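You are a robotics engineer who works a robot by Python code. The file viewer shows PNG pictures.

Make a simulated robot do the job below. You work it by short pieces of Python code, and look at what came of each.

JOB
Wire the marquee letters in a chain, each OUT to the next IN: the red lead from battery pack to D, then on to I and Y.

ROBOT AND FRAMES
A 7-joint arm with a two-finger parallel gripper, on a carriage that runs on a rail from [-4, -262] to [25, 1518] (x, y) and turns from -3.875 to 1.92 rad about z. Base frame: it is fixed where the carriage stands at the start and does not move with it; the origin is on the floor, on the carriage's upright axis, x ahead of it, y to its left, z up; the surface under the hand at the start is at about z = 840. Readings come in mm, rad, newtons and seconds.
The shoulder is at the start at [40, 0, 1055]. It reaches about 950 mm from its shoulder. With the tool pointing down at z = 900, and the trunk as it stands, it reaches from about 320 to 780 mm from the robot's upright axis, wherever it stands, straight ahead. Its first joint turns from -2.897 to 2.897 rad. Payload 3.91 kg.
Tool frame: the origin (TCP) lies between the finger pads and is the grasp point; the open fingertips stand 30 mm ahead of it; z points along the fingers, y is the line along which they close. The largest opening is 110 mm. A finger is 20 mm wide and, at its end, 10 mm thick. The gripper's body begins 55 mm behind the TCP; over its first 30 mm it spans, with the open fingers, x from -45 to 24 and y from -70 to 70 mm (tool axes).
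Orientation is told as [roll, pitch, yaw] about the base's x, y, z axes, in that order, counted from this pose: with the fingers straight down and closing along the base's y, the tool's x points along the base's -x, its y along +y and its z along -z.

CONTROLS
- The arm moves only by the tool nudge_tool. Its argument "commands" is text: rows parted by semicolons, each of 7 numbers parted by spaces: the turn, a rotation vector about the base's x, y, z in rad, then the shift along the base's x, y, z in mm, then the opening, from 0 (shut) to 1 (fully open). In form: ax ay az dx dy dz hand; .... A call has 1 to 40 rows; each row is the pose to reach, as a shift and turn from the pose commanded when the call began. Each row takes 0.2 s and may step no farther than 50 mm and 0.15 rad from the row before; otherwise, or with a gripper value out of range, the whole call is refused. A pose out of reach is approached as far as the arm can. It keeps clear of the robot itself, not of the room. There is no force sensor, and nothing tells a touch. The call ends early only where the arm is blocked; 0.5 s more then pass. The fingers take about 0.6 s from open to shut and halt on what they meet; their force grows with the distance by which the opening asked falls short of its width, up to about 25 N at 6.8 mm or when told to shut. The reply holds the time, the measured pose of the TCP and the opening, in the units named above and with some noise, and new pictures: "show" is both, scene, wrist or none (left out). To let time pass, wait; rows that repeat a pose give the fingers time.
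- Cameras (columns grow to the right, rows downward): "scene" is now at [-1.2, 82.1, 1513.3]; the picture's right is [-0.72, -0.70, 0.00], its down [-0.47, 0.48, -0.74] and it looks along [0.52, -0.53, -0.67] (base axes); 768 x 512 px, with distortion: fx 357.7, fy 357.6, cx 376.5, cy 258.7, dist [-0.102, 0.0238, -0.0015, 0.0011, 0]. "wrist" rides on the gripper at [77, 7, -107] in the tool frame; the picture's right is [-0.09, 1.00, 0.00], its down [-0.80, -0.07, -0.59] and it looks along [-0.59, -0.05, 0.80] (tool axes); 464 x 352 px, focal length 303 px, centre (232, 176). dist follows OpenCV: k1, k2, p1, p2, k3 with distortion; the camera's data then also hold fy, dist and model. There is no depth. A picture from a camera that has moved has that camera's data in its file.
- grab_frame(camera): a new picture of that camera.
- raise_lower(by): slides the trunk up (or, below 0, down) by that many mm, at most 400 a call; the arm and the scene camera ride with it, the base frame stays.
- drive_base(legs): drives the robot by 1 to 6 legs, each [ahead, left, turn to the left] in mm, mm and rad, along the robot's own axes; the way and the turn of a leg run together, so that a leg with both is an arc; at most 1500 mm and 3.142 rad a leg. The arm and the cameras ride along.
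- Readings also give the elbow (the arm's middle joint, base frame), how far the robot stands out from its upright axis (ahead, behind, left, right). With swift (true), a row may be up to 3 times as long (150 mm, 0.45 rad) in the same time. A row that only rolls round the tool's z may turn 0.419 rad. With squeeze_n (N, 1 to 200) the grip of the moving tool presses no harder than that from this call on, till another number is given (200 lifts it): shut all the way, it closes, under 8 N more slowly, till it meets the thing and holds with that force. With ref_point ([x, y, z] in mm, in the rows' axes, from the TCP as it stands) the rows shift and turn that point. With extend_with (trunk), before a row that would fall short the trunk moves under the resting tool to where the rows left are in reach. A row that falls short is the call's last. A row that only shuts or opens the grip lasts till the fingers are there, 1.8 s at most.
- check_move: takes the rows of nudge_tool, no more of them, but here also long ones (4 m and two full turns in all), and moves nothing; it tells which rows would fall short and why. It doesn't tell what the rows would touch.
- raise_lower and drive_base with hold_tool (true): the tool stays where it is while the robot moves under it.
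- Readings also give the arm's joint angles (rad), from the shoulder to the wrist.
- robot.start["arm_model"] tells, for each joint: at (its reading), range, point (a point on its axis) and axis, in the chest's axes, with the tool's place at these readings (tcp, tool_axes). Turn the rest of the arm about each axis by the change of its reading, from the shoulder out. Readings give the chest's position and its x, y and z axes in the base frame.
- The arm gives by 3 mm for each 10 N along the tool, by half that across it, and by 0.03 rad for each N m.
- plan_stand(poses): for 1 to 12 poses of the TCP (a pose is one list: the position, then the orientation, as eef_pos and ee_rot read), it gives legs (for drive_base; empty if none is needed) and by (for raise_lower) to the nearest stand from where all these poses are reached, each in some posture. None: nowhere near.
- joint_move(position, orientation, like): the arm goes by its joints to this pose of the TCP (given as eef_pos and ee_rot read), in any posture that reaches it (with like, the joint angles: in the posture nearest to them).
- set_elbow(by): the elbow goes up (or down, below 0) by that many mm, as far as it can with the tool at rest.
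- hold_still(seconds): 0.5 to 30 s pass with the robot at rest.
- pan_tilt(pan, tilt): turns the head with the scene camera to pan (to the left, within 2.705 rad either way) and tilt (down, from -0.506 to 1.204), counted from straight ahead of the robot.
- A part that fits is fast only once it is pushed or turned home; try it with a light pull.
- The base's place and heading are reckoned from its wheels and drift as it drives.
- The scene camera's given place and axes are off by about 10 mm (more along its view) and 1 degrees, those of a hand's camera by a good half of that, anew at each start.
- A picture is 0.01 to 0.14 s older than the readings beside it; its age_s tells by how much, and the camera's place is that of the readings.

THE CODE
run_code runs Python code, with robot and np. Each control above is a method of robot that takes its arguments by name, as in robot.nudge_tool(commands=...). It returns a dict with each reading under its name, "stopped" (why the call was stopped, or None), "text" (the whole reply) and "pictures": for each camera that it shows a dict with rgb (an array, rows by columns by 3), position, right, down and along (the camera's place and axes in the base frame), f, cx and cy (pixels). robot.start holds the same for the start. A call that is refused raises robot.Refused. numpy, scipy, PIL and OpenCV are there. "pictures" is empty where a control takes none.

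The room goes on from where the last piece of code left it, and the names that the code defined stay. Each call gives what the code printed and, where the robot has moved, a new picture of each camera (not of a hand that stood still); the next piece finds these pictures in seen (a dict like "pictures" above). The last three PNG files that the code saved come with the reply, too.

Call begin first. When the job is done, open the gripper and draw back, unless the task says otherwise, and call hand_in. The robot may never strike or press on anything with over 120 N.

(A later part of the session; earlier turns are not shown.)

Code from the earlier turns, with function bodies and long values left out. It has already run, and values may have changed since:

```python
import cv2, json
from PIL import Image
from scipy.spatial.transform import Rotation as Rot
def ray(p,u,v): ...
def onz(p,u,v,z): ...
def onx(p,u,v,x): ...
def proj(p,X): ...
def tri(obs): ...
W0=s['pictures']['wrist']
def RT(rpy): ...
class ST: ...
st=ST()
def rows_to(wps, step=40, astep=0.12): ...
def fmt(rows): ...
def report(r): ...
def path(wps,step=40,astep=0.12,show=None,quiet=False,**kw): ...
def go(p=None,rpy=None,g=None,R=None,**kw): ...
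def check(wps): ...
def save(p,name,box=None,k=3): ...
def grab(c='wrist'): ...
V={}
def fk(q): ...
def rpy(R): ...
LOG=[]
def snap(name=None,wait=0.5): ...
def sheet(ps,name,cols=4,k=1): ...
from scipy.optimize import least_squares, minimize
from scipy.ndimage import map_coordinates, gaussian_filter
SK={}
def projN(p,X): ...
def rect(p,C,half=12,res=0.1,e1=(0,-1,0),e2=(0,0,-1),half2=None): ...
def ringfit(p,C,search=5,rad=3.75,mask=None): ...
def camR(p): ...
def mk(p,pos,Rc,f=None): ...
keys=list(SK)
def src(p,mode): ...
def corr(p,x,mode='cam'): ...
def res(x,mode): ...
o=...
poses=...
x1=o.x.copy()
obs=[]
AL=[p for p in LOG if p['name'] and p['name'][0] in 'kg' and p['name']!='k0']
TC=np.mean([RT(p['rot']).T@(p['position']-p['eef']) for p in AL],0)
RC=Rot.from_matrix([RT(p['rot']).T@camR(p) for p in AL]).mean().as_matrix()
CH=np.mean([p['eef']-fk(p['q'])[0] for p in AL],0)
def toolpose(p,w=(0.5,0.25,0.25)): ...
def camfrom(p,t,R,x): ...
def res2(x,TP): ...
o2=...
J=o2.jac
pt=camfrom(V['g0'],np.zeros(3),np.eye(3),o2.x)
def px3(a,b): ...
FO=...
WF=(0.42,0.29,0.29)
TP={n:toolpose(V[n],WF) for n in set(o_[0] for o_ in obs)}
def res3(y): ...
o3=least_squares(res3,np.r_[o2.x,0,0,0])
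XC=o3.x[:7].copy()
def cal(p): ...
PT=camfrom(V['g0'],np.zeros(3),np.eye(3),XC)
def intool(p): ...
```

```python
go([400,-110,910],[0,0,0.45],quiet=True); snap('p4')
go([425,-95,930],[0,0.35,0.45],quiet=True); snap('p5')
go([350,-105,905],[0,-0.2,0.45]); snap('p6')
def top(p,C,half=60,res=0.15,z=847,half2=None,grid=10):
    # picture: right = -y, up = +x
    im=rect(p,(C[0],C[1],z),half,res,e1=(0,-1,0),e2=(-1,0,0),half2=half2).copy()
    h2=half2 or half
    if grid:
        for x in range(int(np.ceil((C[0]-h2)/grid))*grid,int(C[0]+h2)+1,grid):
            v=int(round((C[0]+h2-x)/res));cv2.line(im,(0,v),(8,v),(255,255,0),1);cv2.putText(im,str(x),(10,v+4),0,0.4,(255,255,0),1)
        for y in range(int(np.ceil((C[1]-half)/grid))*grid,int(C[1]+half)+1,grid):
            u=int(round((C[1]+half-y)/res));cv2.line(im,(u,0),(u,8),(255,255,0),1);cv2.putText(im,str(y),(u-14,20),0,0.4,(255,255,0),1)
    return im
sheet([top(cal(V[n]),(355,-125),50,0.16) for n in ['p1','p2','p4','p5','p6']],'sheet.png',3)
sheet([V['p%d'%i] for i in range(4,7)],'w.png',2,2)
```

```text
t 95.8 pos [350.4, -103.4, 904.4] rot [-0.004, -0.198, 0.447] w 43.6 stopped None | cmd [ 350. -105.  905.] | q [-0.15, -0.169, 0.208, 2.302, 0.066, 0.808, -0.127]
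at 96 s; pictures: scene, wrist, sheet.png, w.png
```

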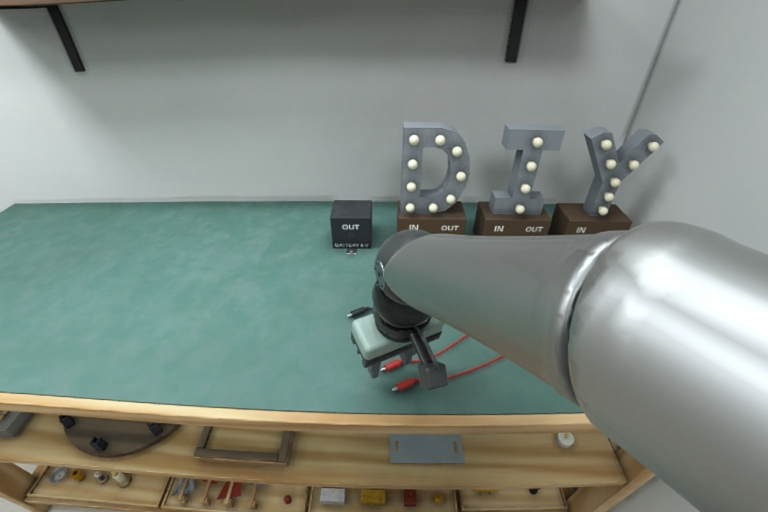

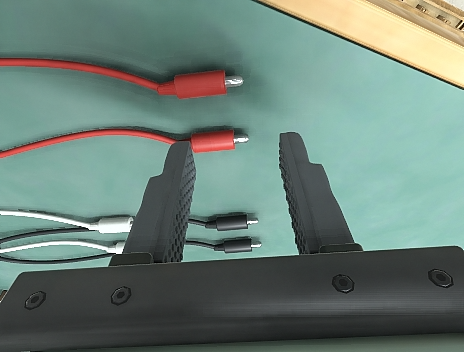

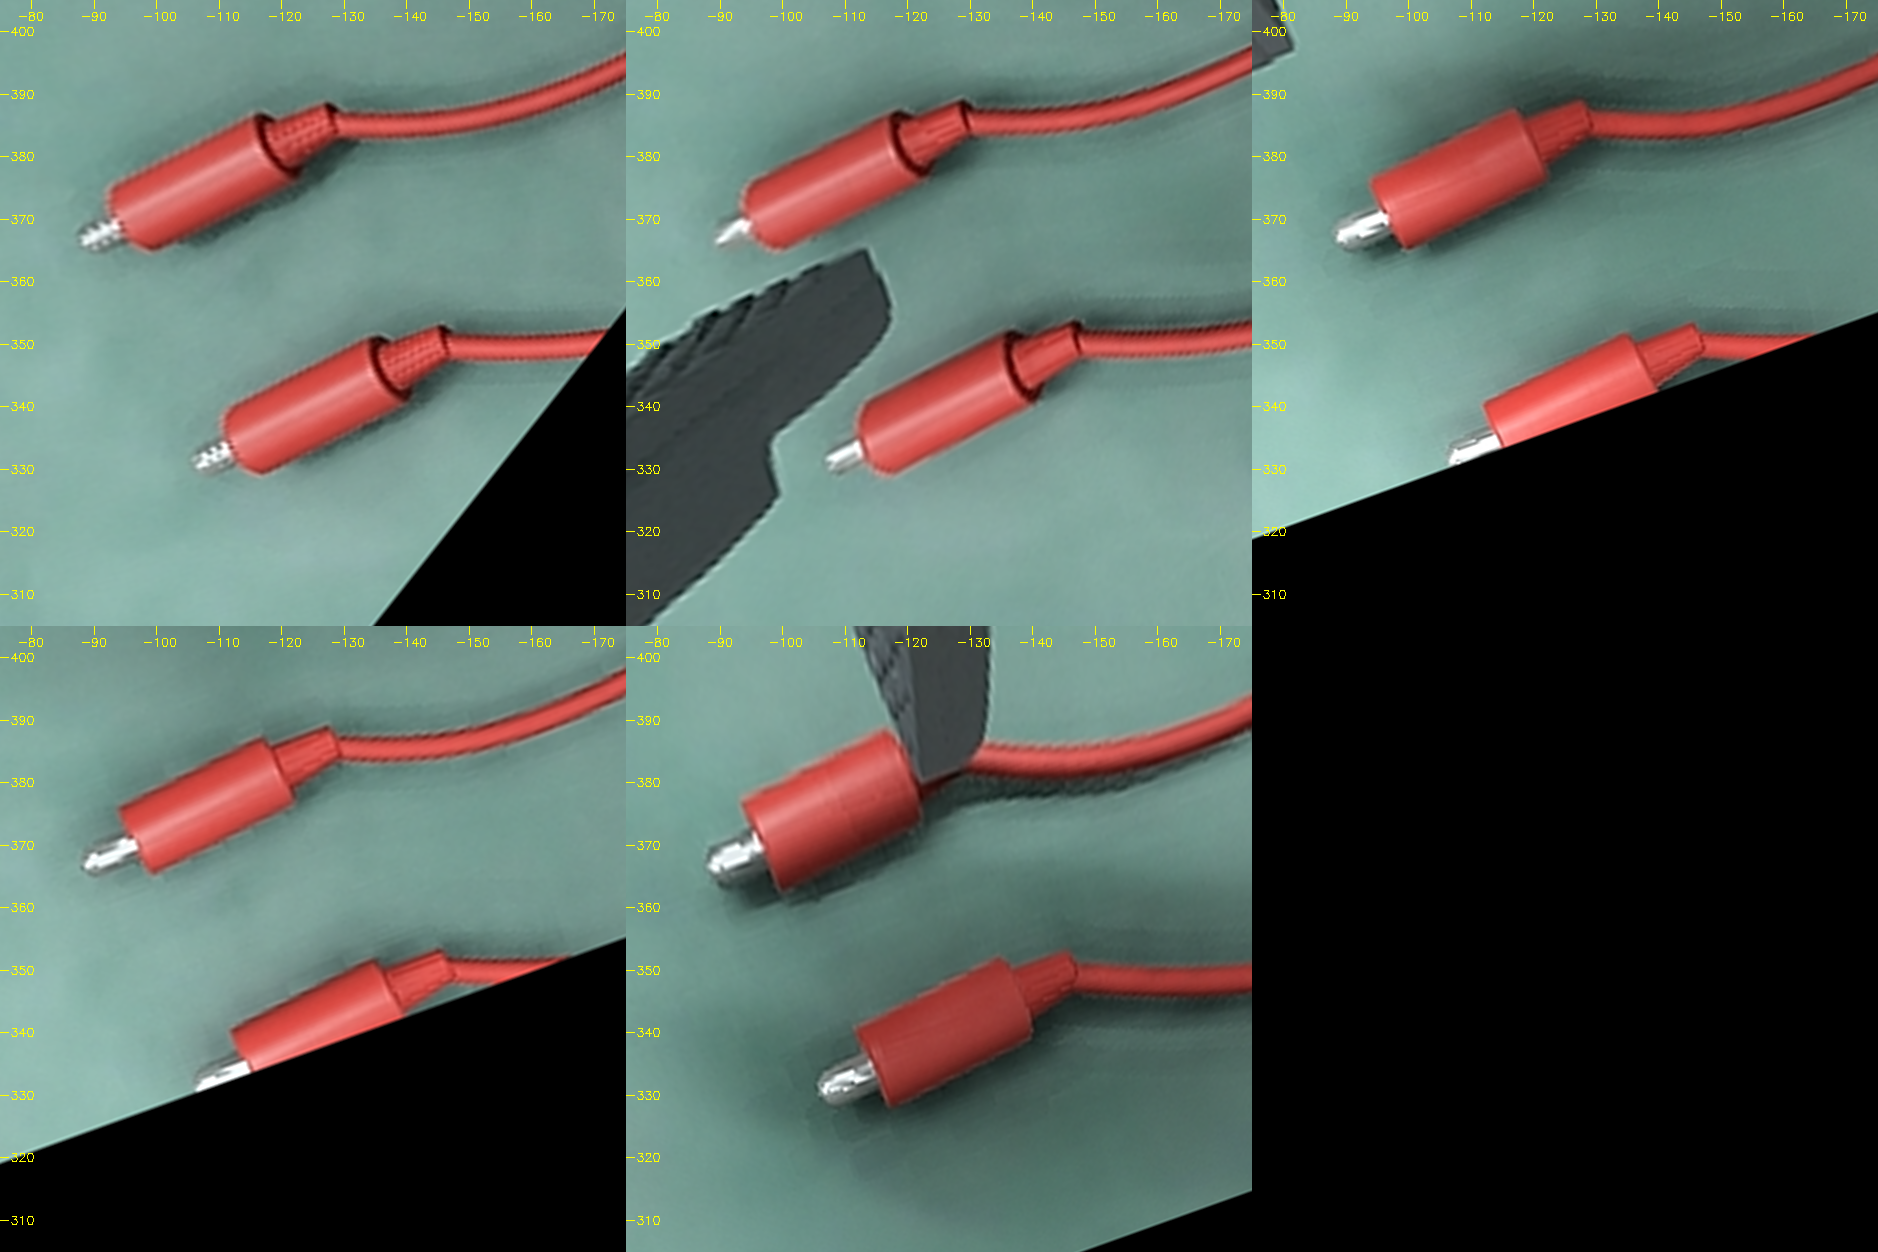

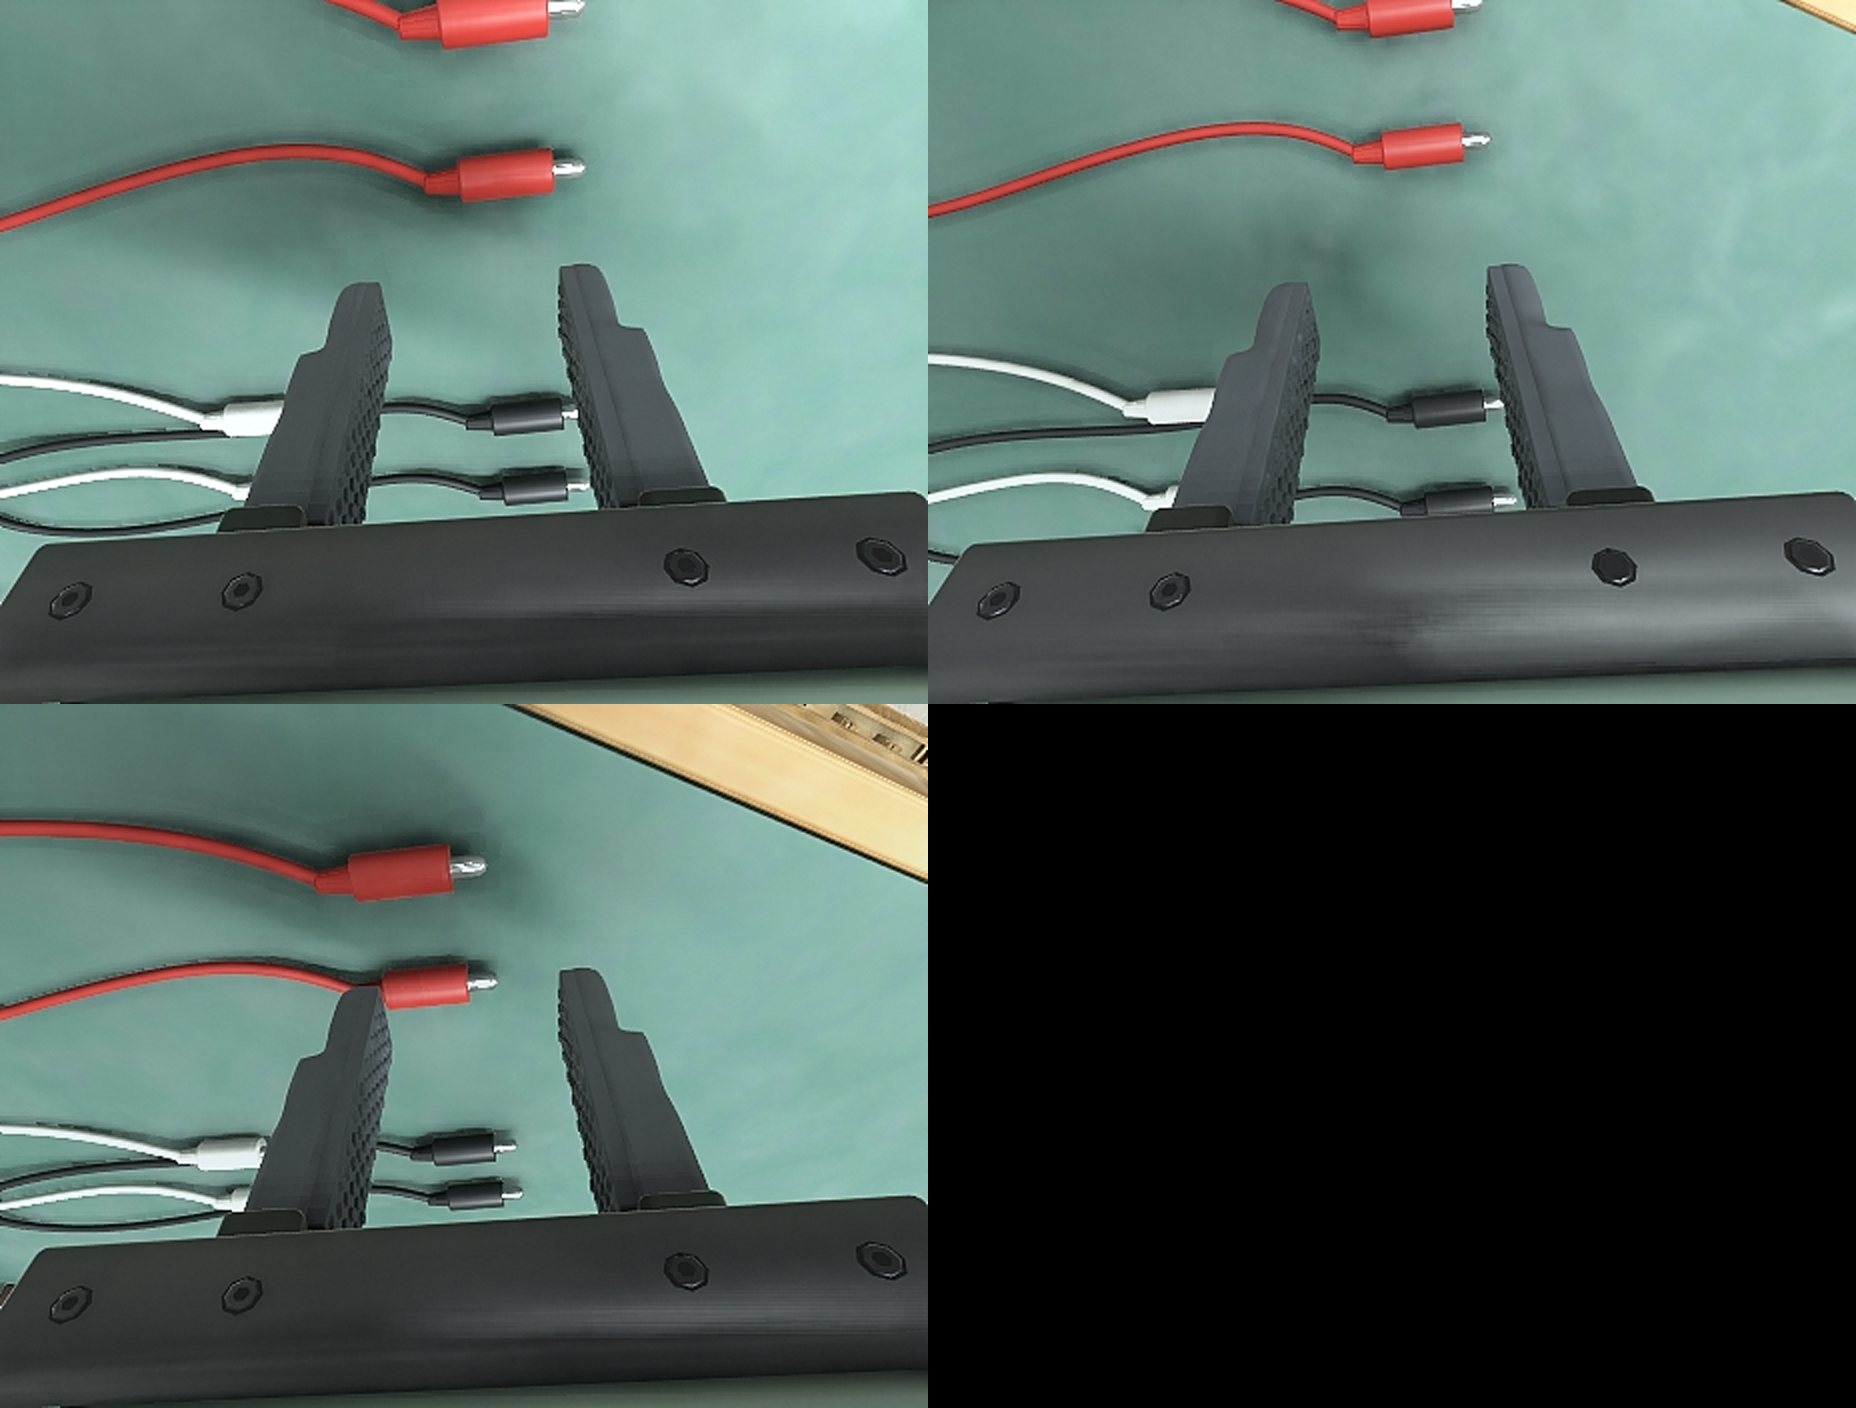

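```python
print('bulb D1',tri([(cal(V['k17']),754-464,177),(cal(V['k18']),1263-928,229),(cal(V['k20']),256,591-352),(cal(V['k6']),1083-928,605-352)]))
print('box top',tri([(cal(V['k17']),780-464,151),(cal(V['k0']),340,217),(cal(V['k20']),268,560-352),(cal(V['k6']),1118-928,573-352)]))
W=corr(W0,np.zeros(7)); 
pts=[(407,361),(425,359),(450,347),(470,331),(490,322),(510,321),(523,328),(522,343),(505,357),(475,371),(440,380),(418,381)]
Sx=seen['scene']
P=np.array([onz(Sx,u,v,842) for u,v in pts]);print(P[:,:2].tolist(),np.linalg.norm(np.diff(P,axis=0),axis=1).sum())
PROF=[(-34,2.8),(-25,4.0),(-25,5.5),(0,5.5),(0,2.75),(7,2.75),(8.5,2.2),(9.5,1.0)]
def basis(d):
    d=np.array(d,float)/np.linalg.norm(d);a=np.cross(d,[0.1,1,0.05] if abs(d[1])<0.8 else [0,0,1]);a/=np.linalg.norm(a);return d,a,np.cross(d,a)
def circ(F,d,sv,r,n=48):
    d,a,b=basis(d);t=np.linspace(0,2*np.pi,n)
    return np.array(F)+sv*d+r*(np.cos(t)[:,None]*a+np.sin(t)[:,None]*b)
def zoom(p,c,half=40,k=8):
    x0,y0=int(c[0]-half),int(c[1]-half)
    M=np.array([[k,0,-x0*k],[0,k,-y0*k]],float)
    return cv2.warpAffine(p['rgb'],M,(2*half*k,2*half*k),flags=cv2.INTER_CUBIC),(lambda uv:(np.asarray(uv)-[x0,y0])*k),(x0,y0)
def drawplug(im,f,p,F,d,col=(255,255,0)):
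    for seg in [PROF[0:2],PROF[2:4],PROF[4:]]:
        pts=np.vstack([f(projN(p,circ(F,d,*q))) for q in seg])
        h=cv2.convexHull((pts*16).astype(np.int32));cv2.polylines(im,[h],True,col,1,cv2.LINE_AA,4)
    cv2.polylines(im,[(f(projN(p,circ(F,d,-25,5.5)))*16).astype(np.int32)],True,col,1,cv2.LINE_AA,4)
def showplug(p,F,d,half=40,k=8,draw=True):
    im,f,_=zoom(p,projN(p,np.array(F)-12*np.array(d)),half,k)
    if draw: drawplug(im,f,p,F,d)
    return im
def dirv(yaw): return np.array([np.cos(yaw),np.sin(yaw),0.])
FA=np.array([370.6,-96.8,845.8]);yA=np.radians(117)
sheet([showplug(cal(V[n]),FA,dirv(yA),50,6) for n in ['p1','p2','p3','p4','p5','p6']],'sheet.png',3)
```

```text
bulb D1 (array([ 708.35, -154.34,  945.44]), [0.19, 0.27, 0.51, 0.45])
box top (array([ 709.07, -127.55,  922.  ]), [1.49, 2.2, 2.03, 1.37])
[[378.93742011475615, -133.7010468244533], [382.7296258419583, -164.26466988929707], [407.17650145966786, -210.30950633941634], [442.36684802832184, -252.324140819347], [463.26124950941056, -294.256950176228], [465.0744739255386, -332.9717993343475], [447.65868382777666, -352.6557521953576], [413.44719764087847, -340.2092781887268], [384.5123134324251, -301.5479440819366], [357.974495571591, -244.208369795176], [342.1121594192652, -184.32323506476826], [340.6774551000275, -148.87454474902287]] 494.93141790622184
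at 96 s; pictures: sheet.png
```

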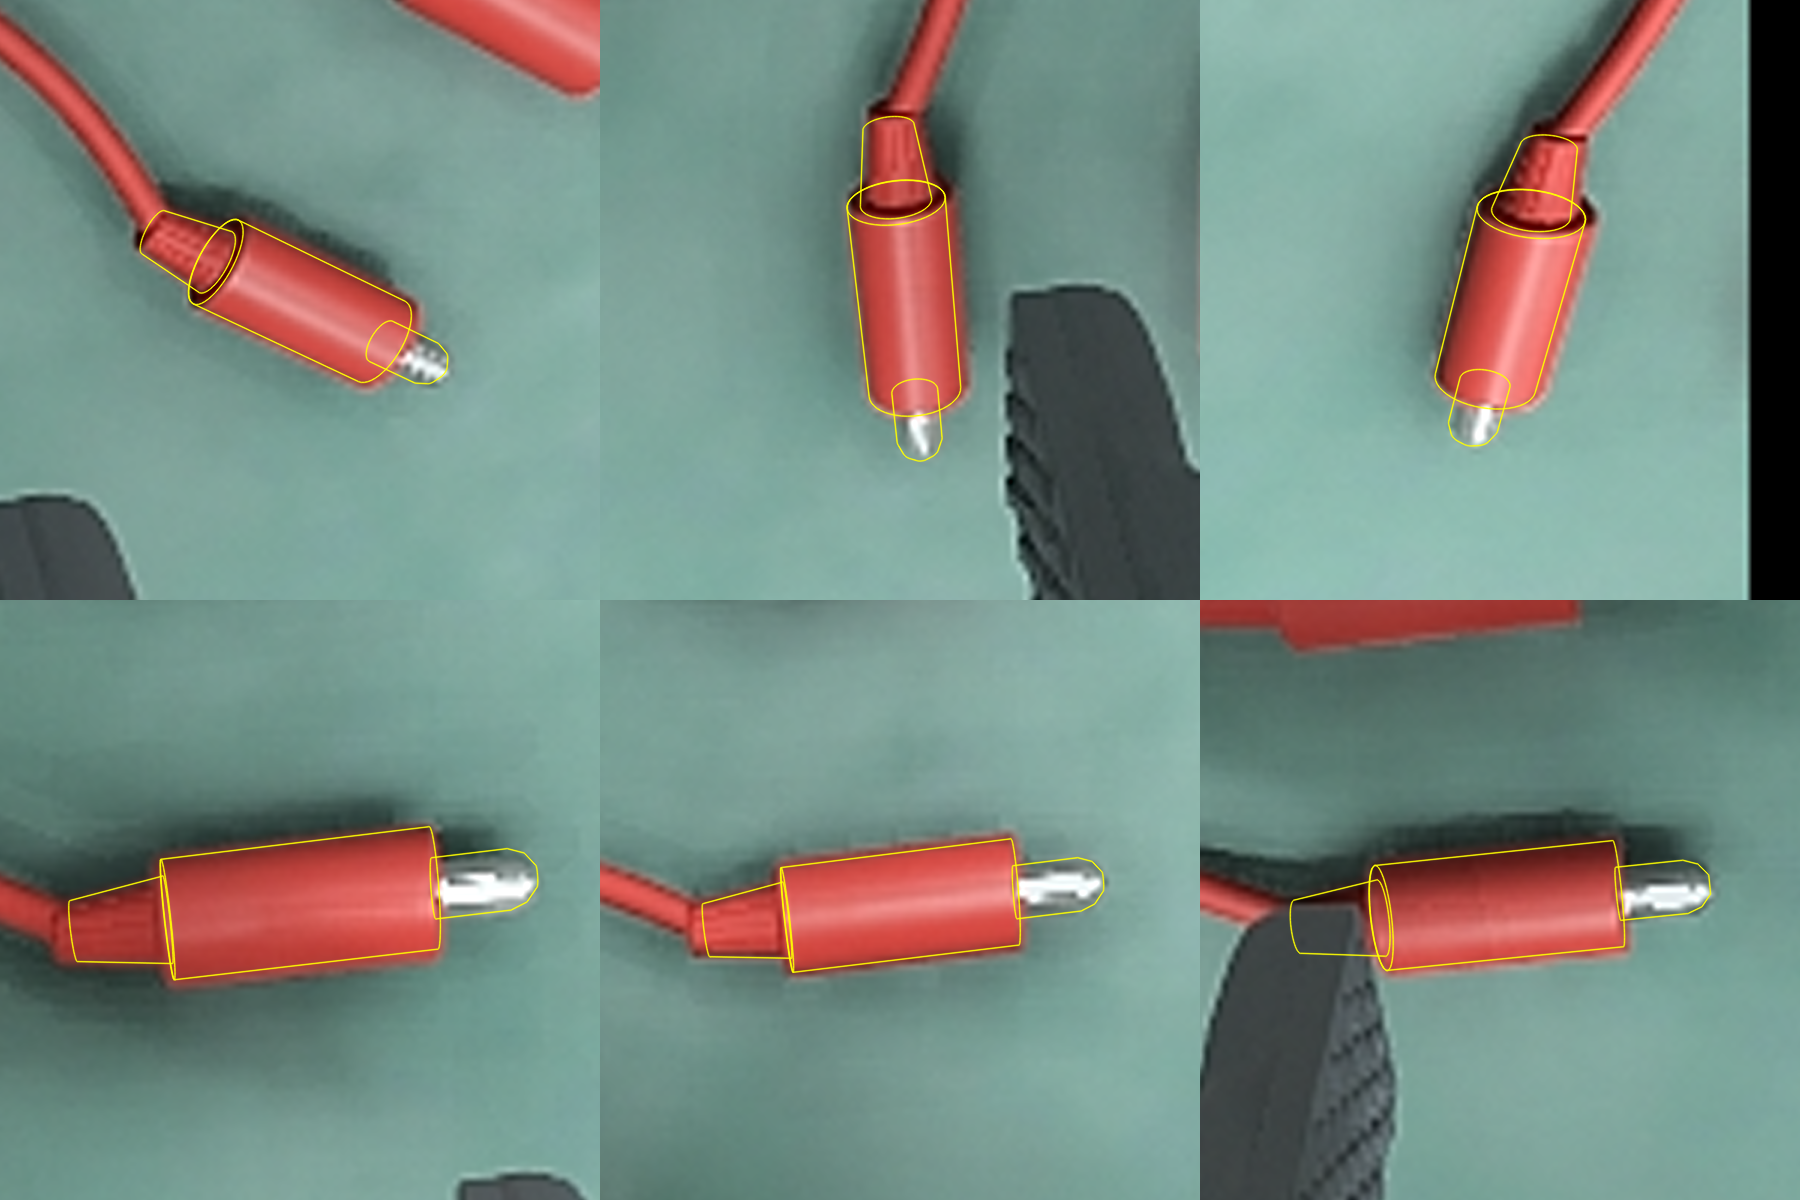

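```python
def feat(p,col):
    a=p['rgb'].astype(np.float32)
    if col=='red': f=a[...,0]-a[...,1]
    elif col=='black': f=-(a[...,1]*0.6+a[...,2]*0.4)
    else: f=a[...,0]
    return f
def contour(p,F,d,R=6,L=26,n=14):
    # visible outline points (3D) of the body with outward probes
    d=np.array(d,float);F=np.array(F,float);v=F-d*L/2-p['position']
    vp=v-d*(v@d);D=np.linalg.norm(vp);vp/=D;e=np.cross(d,vp)
    c=R/D;sn=np.sqrt(1-c*c)
    P=[];N=[];K=[]
    for sg in (1,-1):
        nn=sg*sn*e-c*vp
        for t in np.linspace(-L+1.5,-1.5,n): P.append(F+t*d+R*nn);N.append(nn);K.append(0)
    for sv,dd,kk in ((0,d,1),(-L,-d,2)):
        C=F+sv*d;facing=(p['position']-C)@dd>0
        for a in np.radians([-75,-65,-55,55,65,75] if (facing or kk==2) else [-75,-65,-55,-45,-35,35,45,55,65,75]):
            nn=np.sin(a)*e+np.cos(a)*(vp if facing else -vp)
            P.append(C+R*nn);N.append(nn+dd*1.0);K.append(kk)
    P=np.array(P);uv=projN(p,P)
    # normals in the picture
    nrm=[]
    for X,nn,kk in zip(P,N,K):
        if kk==0: tg=d
        else:
            C=F if kk==1 else F-L*d; tg=np.cross(d,X-C);tg/=np.linalg.norm(tg)
        t2=projN(p,X+0.2*tg)-projN(p,X);n2=np.array([t2[1],-t2[0]]);n2/=np.linalg.norm(n2)+1e-9
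        if n2@(projN(p,X)-projN(p,F-d*L/2))<0: n2=-n2
        nrm.append(n2)
    return uv,np.array(nrm),np.array(K)
def escore(p,f,F,d,R=6,L=26,w=0.8,keep=None):
    uv,n,K=contour(p,F,d,R,L)
    a=uv-n*w;b=uv+n*w
    e=map_coordinates(f,[a[:,1],a[:,0]],order=1,mode='nearest')-map_coordinates(f,[b[:,1],b[:,0]],order=1,mode='nearest')
    return e.mean()
def fitplug(views,col,F,yaw,free=False,R=6,L=26):
    F=np.array(F,float);x=np.array([0,0,0.,0,0,0]) 
    for sig in (2.0,0.7):
        fs=[gaussian_filter(feat(p,col),sig) for p in views]
        def cost(x):
            z=x[3] if free else 0
            return -sum(escore(p,f,F+[x[0],x[1],z],dirv(yaw+x[2]*0.04),R+(x[4] if free and sig<1 else 0),L+(x[5] if free and sig<1 else 0),w=max(0.8,sig)) for p,f in zip(views,fs))
        n=6 if free else 3
        oo=minimize(lambda y:cost(np.r_[y,np.zeros(6-n)]),x[:n],method='Nelder-Mead',options=dict(initial_simplex=x[:n]+np.vstack([np.zeros(n),np.eye(n)*0.7]),xatol=0.02,fatol=0.02))
        x[:n]=oo.x
    return F+[x[0],x[1],x[3]],yaw+x[2]*0.04,R+x[4],L+x[5],-oo.fun/len(views)
vs=[cal(V[n]) for n in ['p1','p2','p3','p4','p5']]
print(fitplug(vs+[cal(V['p6'])],'red',FA,yA,True))
for p in vs: print(fitplug([p],'red',[370.6,-96.8,846.2],yA))
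print(fitplug([cal(V[n]) for n in ['p1','p2','p6']],'red',[334.7,-114.8,846],yA,True))
```

```text
(array([370.38, -96.8 , 846.64]), np.float64(2.0375752805240643), np.float64(5.851971616165554), np.float64(25.279603630501327), np.float64(58.90184529622396))
(array([370.25, -95.86, 846.2 ]), np.float64(2.022997980452652), np.float64(6.0), np.float64(26.0), np.float64(62.07247543334961))
(array([370.29, -97.22, 846.2 ]), np.float64(2.032745617308767), np.float64(6.0), np.float64(26.0), np.float64(61.08901596069336))
(array([369.94, -96.97, 846.2 ]), np.float64(2.0473854263845306), np.float64(6.0), np.float64(26.0), np.float64(60.40591812133789))
(array([370.86, -96.45, 846.2 ]), np.float64(2.0298133809355106), np.float64(6.0), np.float64(26.0), np.float64(56.62112808227539))
(array([370.5 , -96.37, 846.2 ]), np.float64(2.031526598769307), np.float64(6.0), np.float64(26.0), np.float64(66.83114624023438))
(array([ 334.52, -114.68,  846.59]), np.float64(2.0368053201688974), np.float64(5.943049195010834), np.float64(24.79066728074237), np.float64(55.218485514322914))
at 96 s; pictures: none, as the robot has not moved
```

```python
PR,PL=5.8,25.0
PROF=[(-35,3.0),(-25,4.1),(-25,PR),(0,PR),(0,2.75),(7,2.75),(8.5,2.2),(9.5,1.0)]
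TH=0.455; ZAX=846.4
def grasp_pose(F,yaw,th=TH,back=12.5,zc=841.0):
    R=RT([0,-th,yaw]);E=np.array(F,float)-back*dirv(yaw);E[2]=zc+10*np.sin(th)
    return E-30*R[:,2],R
def look(name=None,wait=0.5): return cal(snap(name,wait))
def perr(p,P,R): return np.array(P)-p['t'],Rot.from_matrix(R@p['R'].T).as_rotvec()
def servo(P,R,n=3,tol=0.7,gain=0.8,g=None,step=40,first=True,name=None):
    P=np.array(P,float)
    if first: go(P+st.off,R=Rot.from_rotvec(st.roff).as_matrix()@R,g=g,quiet=True,step=step)
    for i in range(n+1):
        p=look(name);e,a=perr(p,P,R);print('  err',e,a*1000)
        if i==n or (np.abs(e).max()<tol and np.abs(a).max()<0.008): break
        go(st.p+gain*e,R=Rot.from_rotvec(gain*a).as_matrix()@st.R,quiet=True)
    return p
st.off=np.zeros(3);st.roff=np.zeros(3)
FA=np.array([370.4,-96.8,ZAX]);yA=2.037
G,GR=grasp_pose(FA,yA)
go([380,-115,930],[0,-0.2,1.2],g=0.25,quiet=True)
go(G+[0,0,50],R=GR)
p=servo(G+[0,0,22],GR,n=4,tol=0.4,name='h')
r_=fitplug([p],'red',FA,yA,R=PR,L=PL);print(r_)
Image.fromarray(showplug(p,r_[0],dirv(r_[1]),60,7)).save('z.png')
```

```text
t 100.3 pos [382.5, -117.4, 921.3] rot [-0.005, -0.457, 2.04] w 27.7 stopped None | cmd [ 381.94 -119.74  922.34] | q [-0.154, 0.061, -0.072, 2.061, 0.454, 1.234, -2.154]
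  err [-0.   -2.13 -0.76] [-1.71  2.46  1.81]
  err [-0.19 -0.37  0.45] [-1.59  2.73  1.89]
  err [-0.19 -0.37  0.45] [-1.59  2.77  1.88]
  err [ 0.47  0.58 -0.08] [ 6.42 -4.89  2.11]
  err [-0.01 -0.5   1.02] [-2.29 -6.5   2.69]
(array([369.99, -96.16, 846.4 ]), np.float64(2.0333544450317693), np.float64(5.8), np.float64(25.0), np.float64(59.436058044433594))
at 105 s; pictures: scene, wrist, z.png
```

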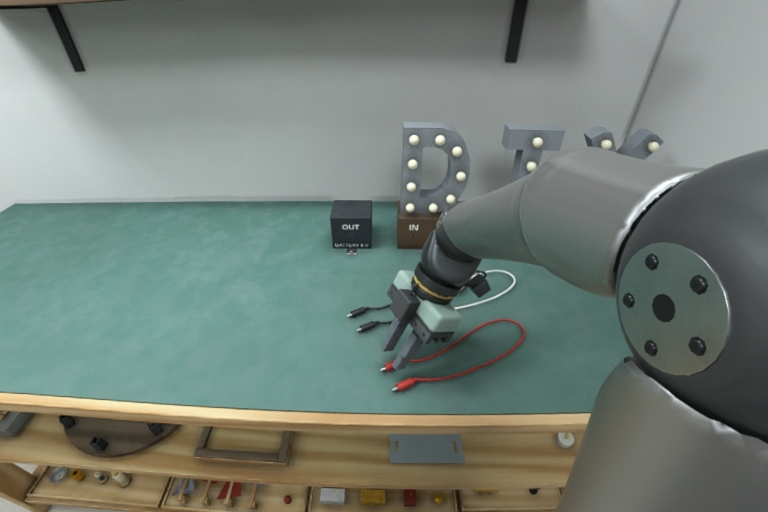

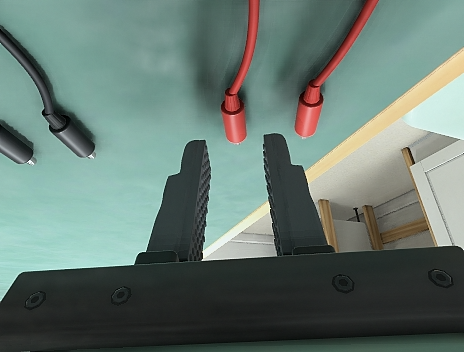

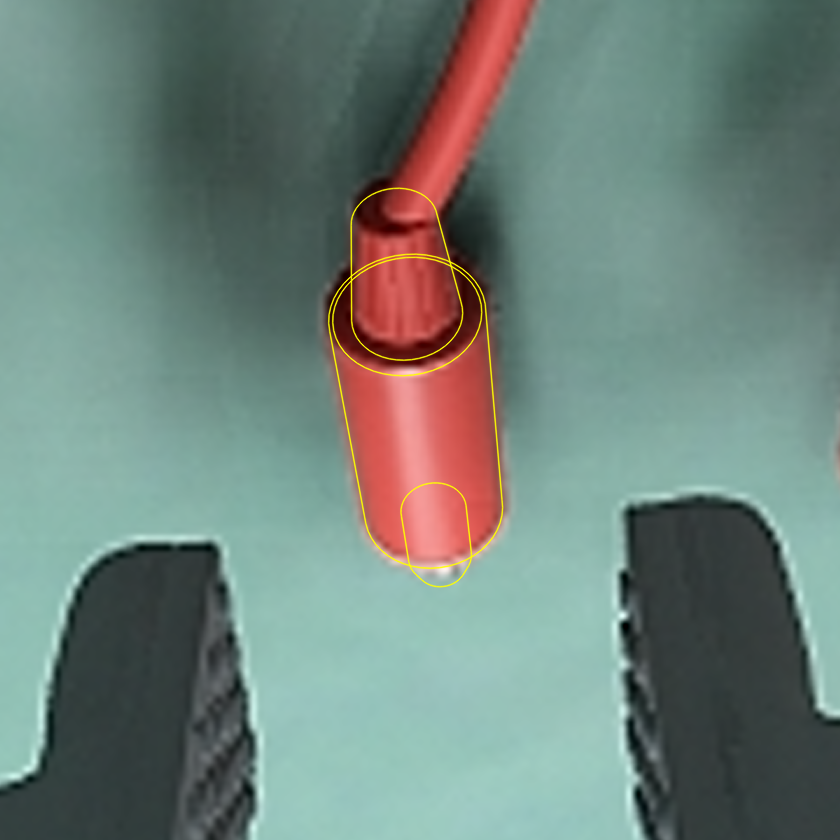

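```python
FA=np.array([370.2,-96.5,ZAX]);G,GR=grasp_pose(FA,yA)
def rel(P,R,g=None,step=40,gain=1.0,p=None):
    # move by the measured error
    p=p or cal(LOG[-1]);e,a=perr(p,P,R)
    return go(st.p+gain*e,R=Rot.from_rotvec(gain*a).as_matrix()@st.R,g=g,quiet=True,step=step)
def reltr(P,g=None,step=40,p=None):
    p=p or cal(LOG[-1]); return go(st.p+np.array(P)-p['t'],g=g,quiet=True,step=step)
rel(G+[0,0,5],GR,step=10)
p=look();print(perr(p,G+[0,0,5],GR))
reltr(G,step=5)
p=look('h');e,a=perr(p,G,GR);print(e,a*1000,st.p-G)
r_=fitplug([p],'red',FA,yA,R=PR,L=PL);print(r_)
Image.fromarray(showplug(p,r_[0],dirv(r_[1]),60,7)).save('z.png')
```

```text
(array([-1.45, -0.1 , -0.47]), array([-0.  ,  0.  , -0.01]))
[ 0.84  0.73 -0.71] [-2.5   2.29 -6.69] [-1.39 -2.43  0.6 ]
(array([370. , -97.1, 846.4]), np.float64(2.0356774109358895), np.float64(5.8), np.float64(25.0), np.float64(51.9201545715332))
at 108 s; pictures: scene, wrist, z.png
```

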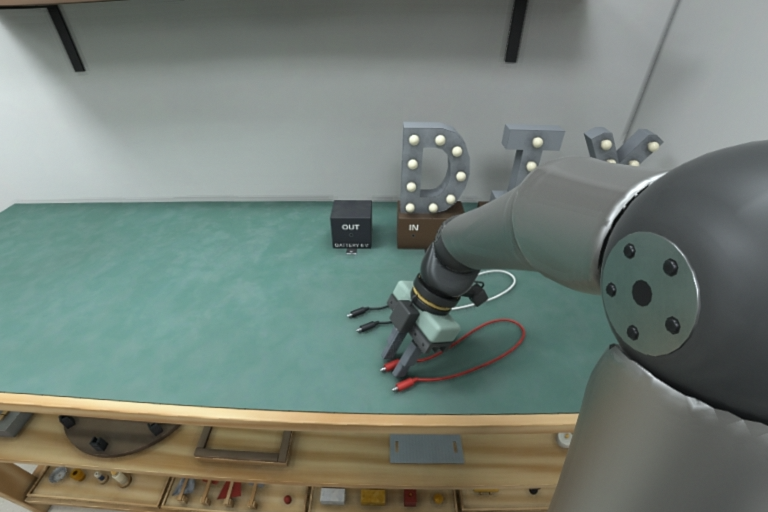

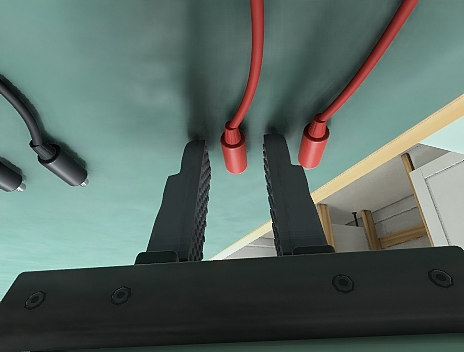

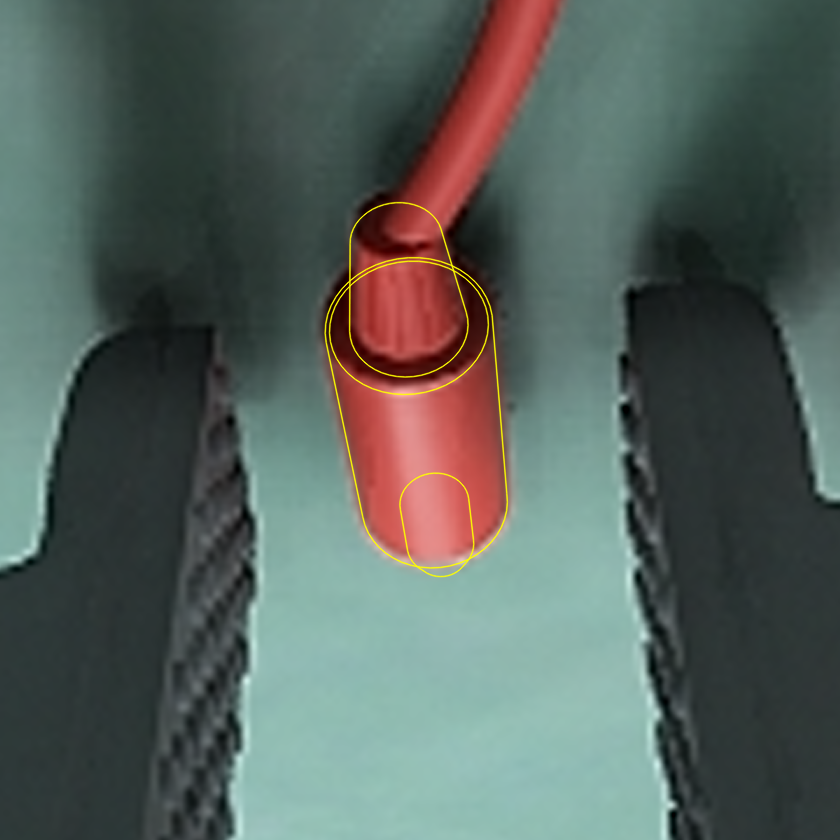

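```python
go(st.p+[0.3,0.3,-0.6],g=0.15,quiet=True)
p0=look('pre')
go(g=0.0)
p1=look('closed');print(p0['t']-G,p1['t']-G,p1['w'])
go(st.p+[0,0,25],step=10)
p2=look('lift');print(p2['w'])
def handF(p,F,d): return p['R'].T@(np.array(F)-p['t']),p['R'].T@np.array(d)
Fh,dh=handF(p1,FA,dirv(yA));print(Fh,dh)
Fh[1]=0;dh[1]=0;dh/=np.linalg.norm(dh)
sheet([showplug(intool(p),Fh,dh,36,8,dr) for dr in (False,True) for p in (p0,p1,p2)],'z.png',3)
```

```text
t 109.4 pos [382.0, -119.3, 873.2] rot [-0.005, -0.456, 2.046] w 11.1 stopped None | cmd [ 380.65 -121.57  872.34] | q [-0.145, 0.127, -0.068, 2.135, 0.48, 1.114, -2.234]
[-0.21 -0.27  0.26] [-0.1  -0.25  0.15] 11.1
t 110.9 pos [380.8, -119.3, 896.0] rot [-0.005, -0.456, 2.046] w 11.1 stopped None | cmd [ 380.65 -121.57  897.34] | q [-0.145, 0.093, -0.066, 2.1, 0.464, 1.175, -2.197]
11.1
[-11.76  -0.3   34.81] [-0.9  -0.01  0.44]
at 111 s; pictures: scene, wrist, z.png
```

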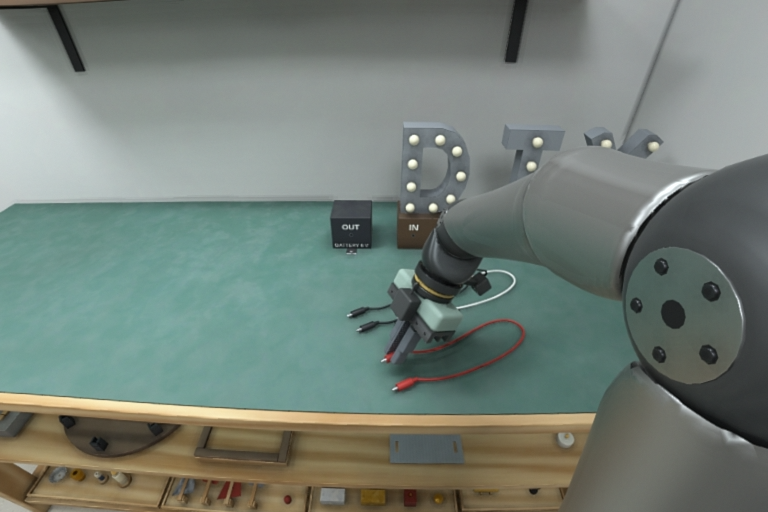

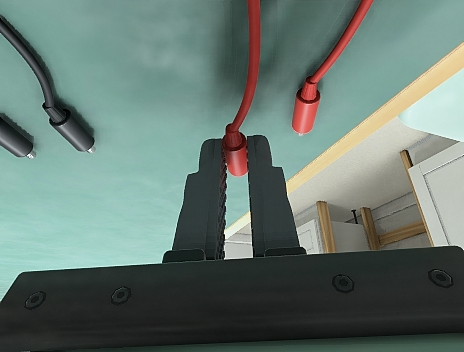

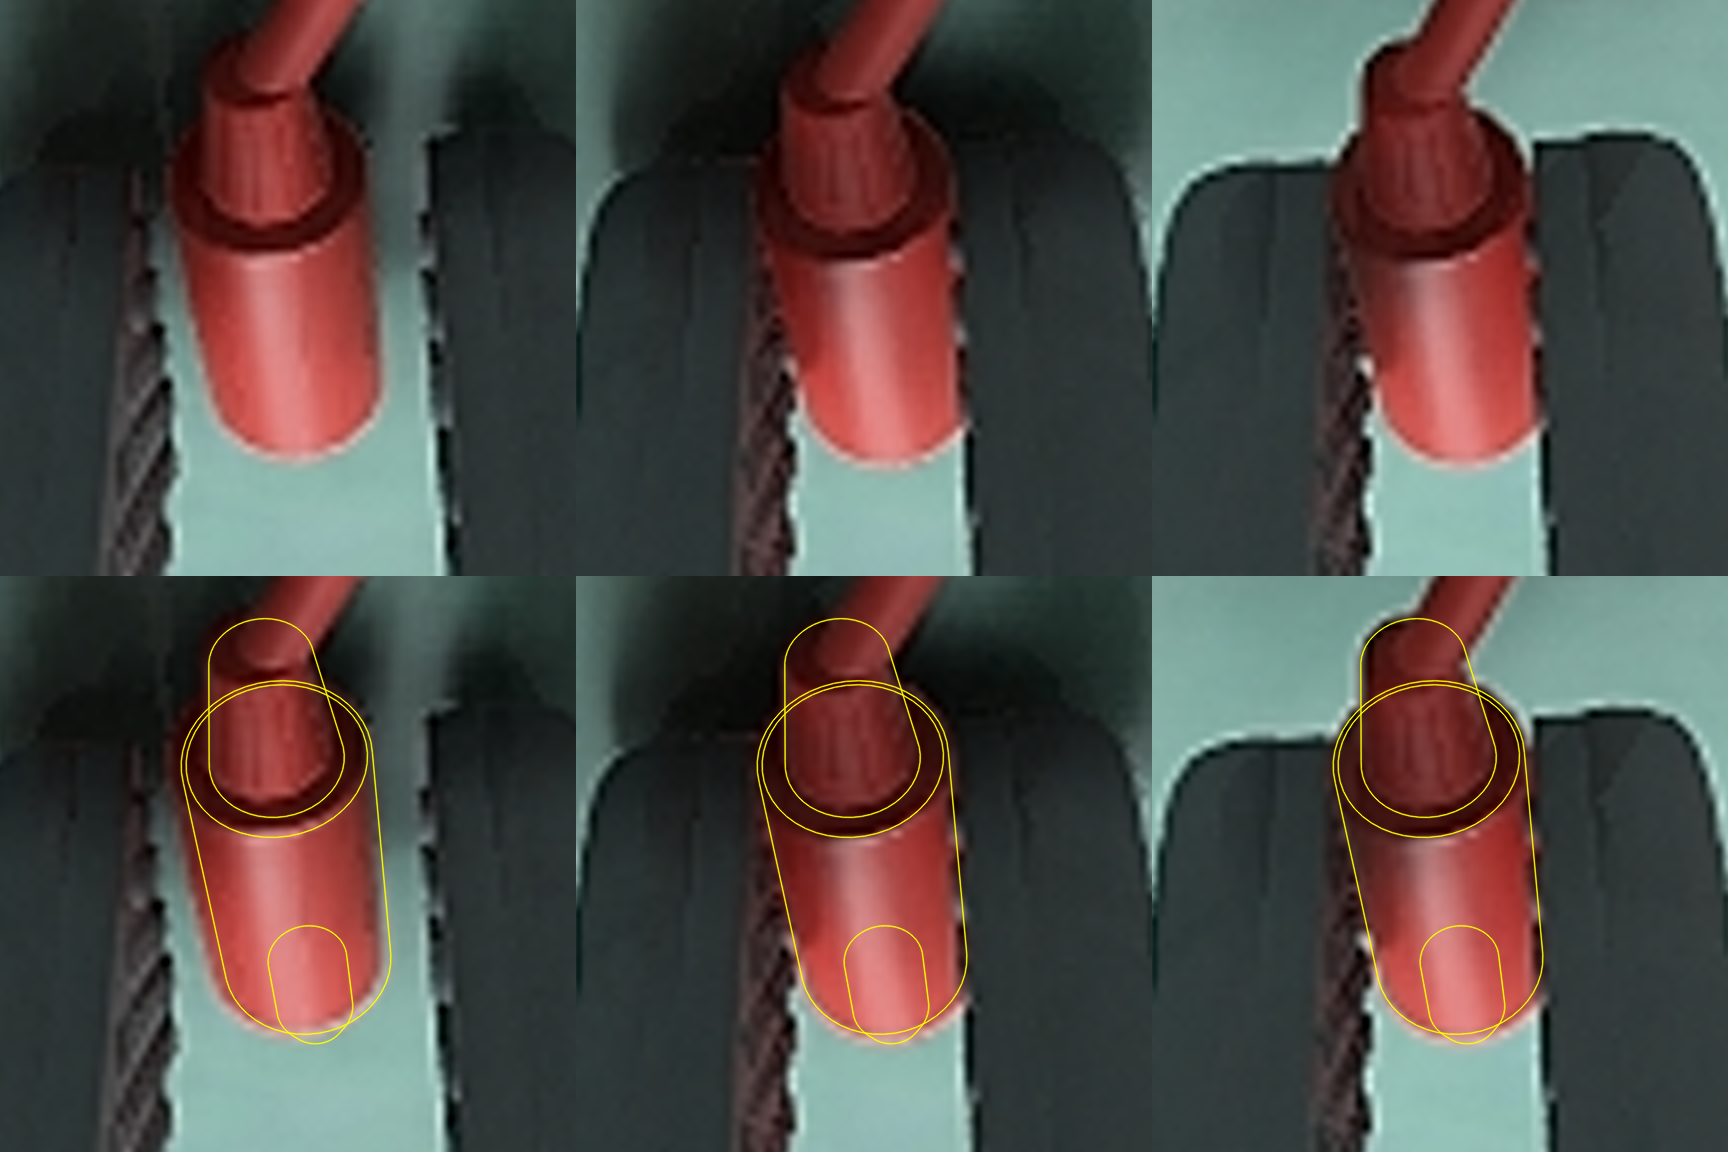

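```python
def plugpose(F,yaw,pitch=0.0):
    # tool pose that puts the held plug's shoulder at F, axis level along yaw
    th=np.arctan2(dh[2],-dh[0]); R=RT([0,-th+pitch,yaw]); return np.array(F,float)-R@Fh,R
def wp(F,yaw,g=None): P,R=plugpose(F,yaw); return (P,R,g)
path([wp([385,-30,880],1.75),wp([400,100,880],1.5),wp([450,270,880],1.2)],step=22,astep=0.08)
```

```text
t 115.7 pos [441.1, 247.7, 904.3] rot [-0.003, -0.453, 1.199] w 11.1 stopped None | cmd [440.63 245.89 906.1 ] | q [-0.775, 0.459, 0.054, 1.555, 0.215, 0.714, -0.513]
at 116 s; pictures: scene, wrist
```

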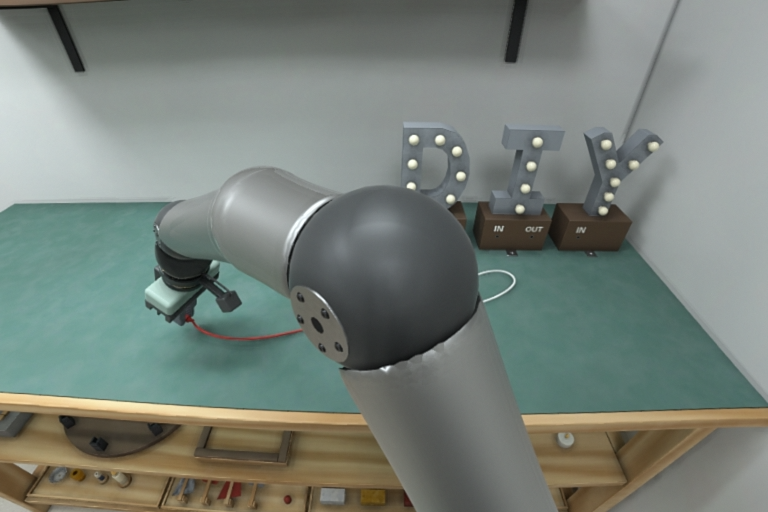

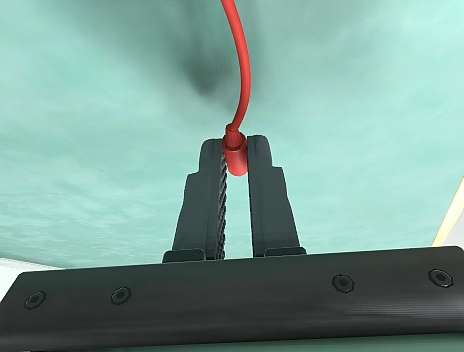

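```python
r=robot.set_elbow(by=-90);print(r['text'])
```

```text
time_s: 118.0
eef_pos: [441.3, 248.8, 905.2]
ee_rot: [-0.003, -0.457, 1.194]
gripper_width: 11.0
joint angles: [-1.609, 0.878, -1.349, 1.555, 1.274, 1.182, -1.112]
elbow: [59.9, 65.2, 1120.5]
trunk travel left (down, up): [-330.0, 260.0]
robot x, y, heading: [-2.6, -232.2, 0.001]
stands out: [497.0, 209.0, 1962.0, 242.0]
chest position: [-4.0, -232.3, 885.4]
chest axes: [[1.0, 0.0017, 0.0], [-0.0017, 1.0, -0.0002], [0.0, 0.0002, 1.0]]
head pan, tilt: [-0.002, 0.681]
at 118 s; pictures: scene, wrist
```

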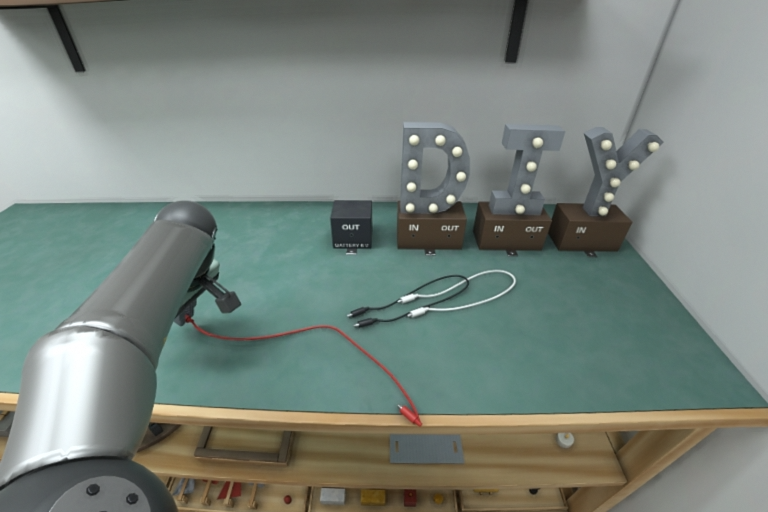

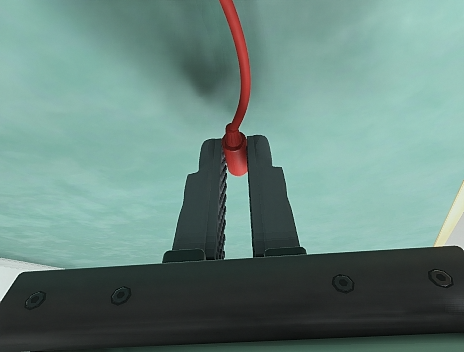

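```python
Sx=seen['scene']
save(Sx,'z.png',(290,290,470,450),7)
for u,v in [(400,407),(419,424),(412,402),(385,368),(335,328),(300,330),(240,340),(360,413),(360,420),(440,414),(440,421),(356,326),(372,321)]: print((u,v),onz(Sx,u,v,843))
```

```text
(400, 407) [ 295.7  -117.76  843.  ]
(419, 424) [ 268.71 -144.07  843.  ]
(412, 402) [ 303.81 -136.4   843.  ]
(385, 368) [364.85 -96.44 843.  ]
(335, 328) [449.66  -6.99 843.  ]
(300, 330) [444.34  56.36 843.  ]
(240, 340) [419.57 160.82 843.  ]
(360, 413) [286.03 -57.95 843.  ]
(360, 420) [275.05 -58.3  843.  ]
(440, 414) [ 283.84 -176.59  843.  ]
(440, 421) [ 272.91 -175.2   843.  ]
(356, 326) [454.59 -45.05 843.  ]
(372, 321) [466.7 -74.2 843. ]
at 118 s; pictures: z.png
```

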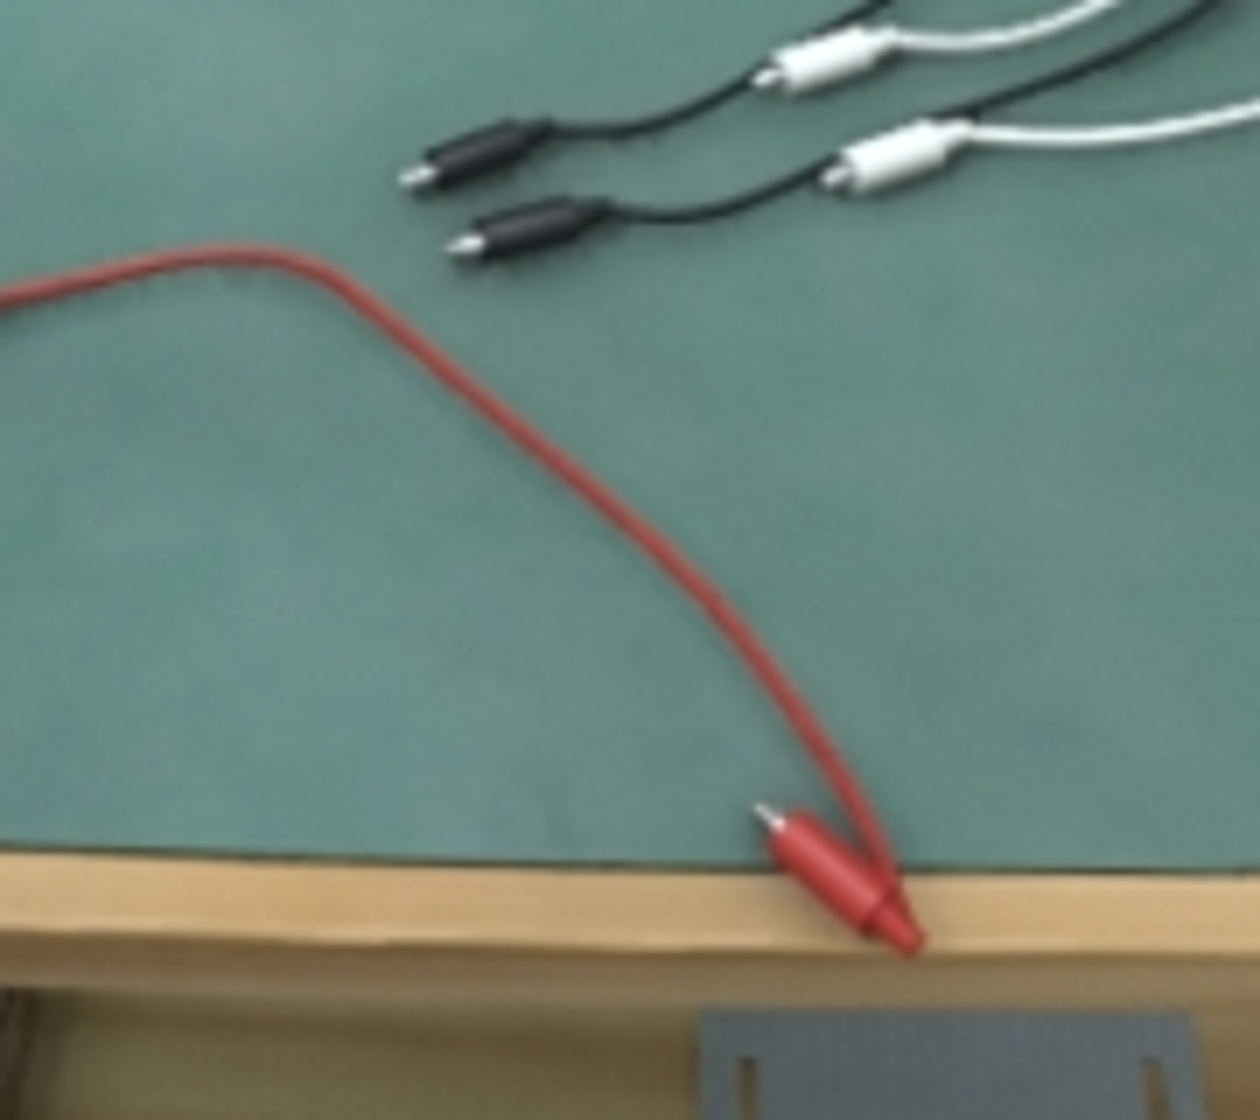

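```python
ims=[]
for F in [(490,280,880),(530,290,880),(570,300,880)]:
    P,R,_=wp(F,1.0); r=go(P,R=R,step=10,astep=0.05,show='scene'); ims.append(r['pictures']['scene']['rgb'][230:450,150:490])
sheet(ims,'z.png',2,3)
```

```text
t 119.4 pos [476.3, 261.0, 904.8] rot [-0.002, -0.451, 0.996] w 11.0 stopped None | cmd [476.02 258.24 906.1 ] | q [-1.546, 0.944, -1.353, 1.436, 1.258, 1.164, -0.869]
t 120.8 pos [517.0, 269.5, 905.2] rot [-0.002, -0.454, 0.999] w 11.0 stopped None | cmd [516.02 268.24 906.1 ] | q [-1.412, 0.995, -1.314, 1.272, 1.278, 1.206, -0.834]
t 122.2 pos [555.7, 281.2, 906.5] rot [-0.002, -0.454, 0.999] w 11.0 stopped None | cmd [556.02 278.24 906.1 ] | q [-1.276, 1.054, -1.286, 1.077, 1.299, 1.251, -0.775]
at 122 s; pictures: scene, wrist
```

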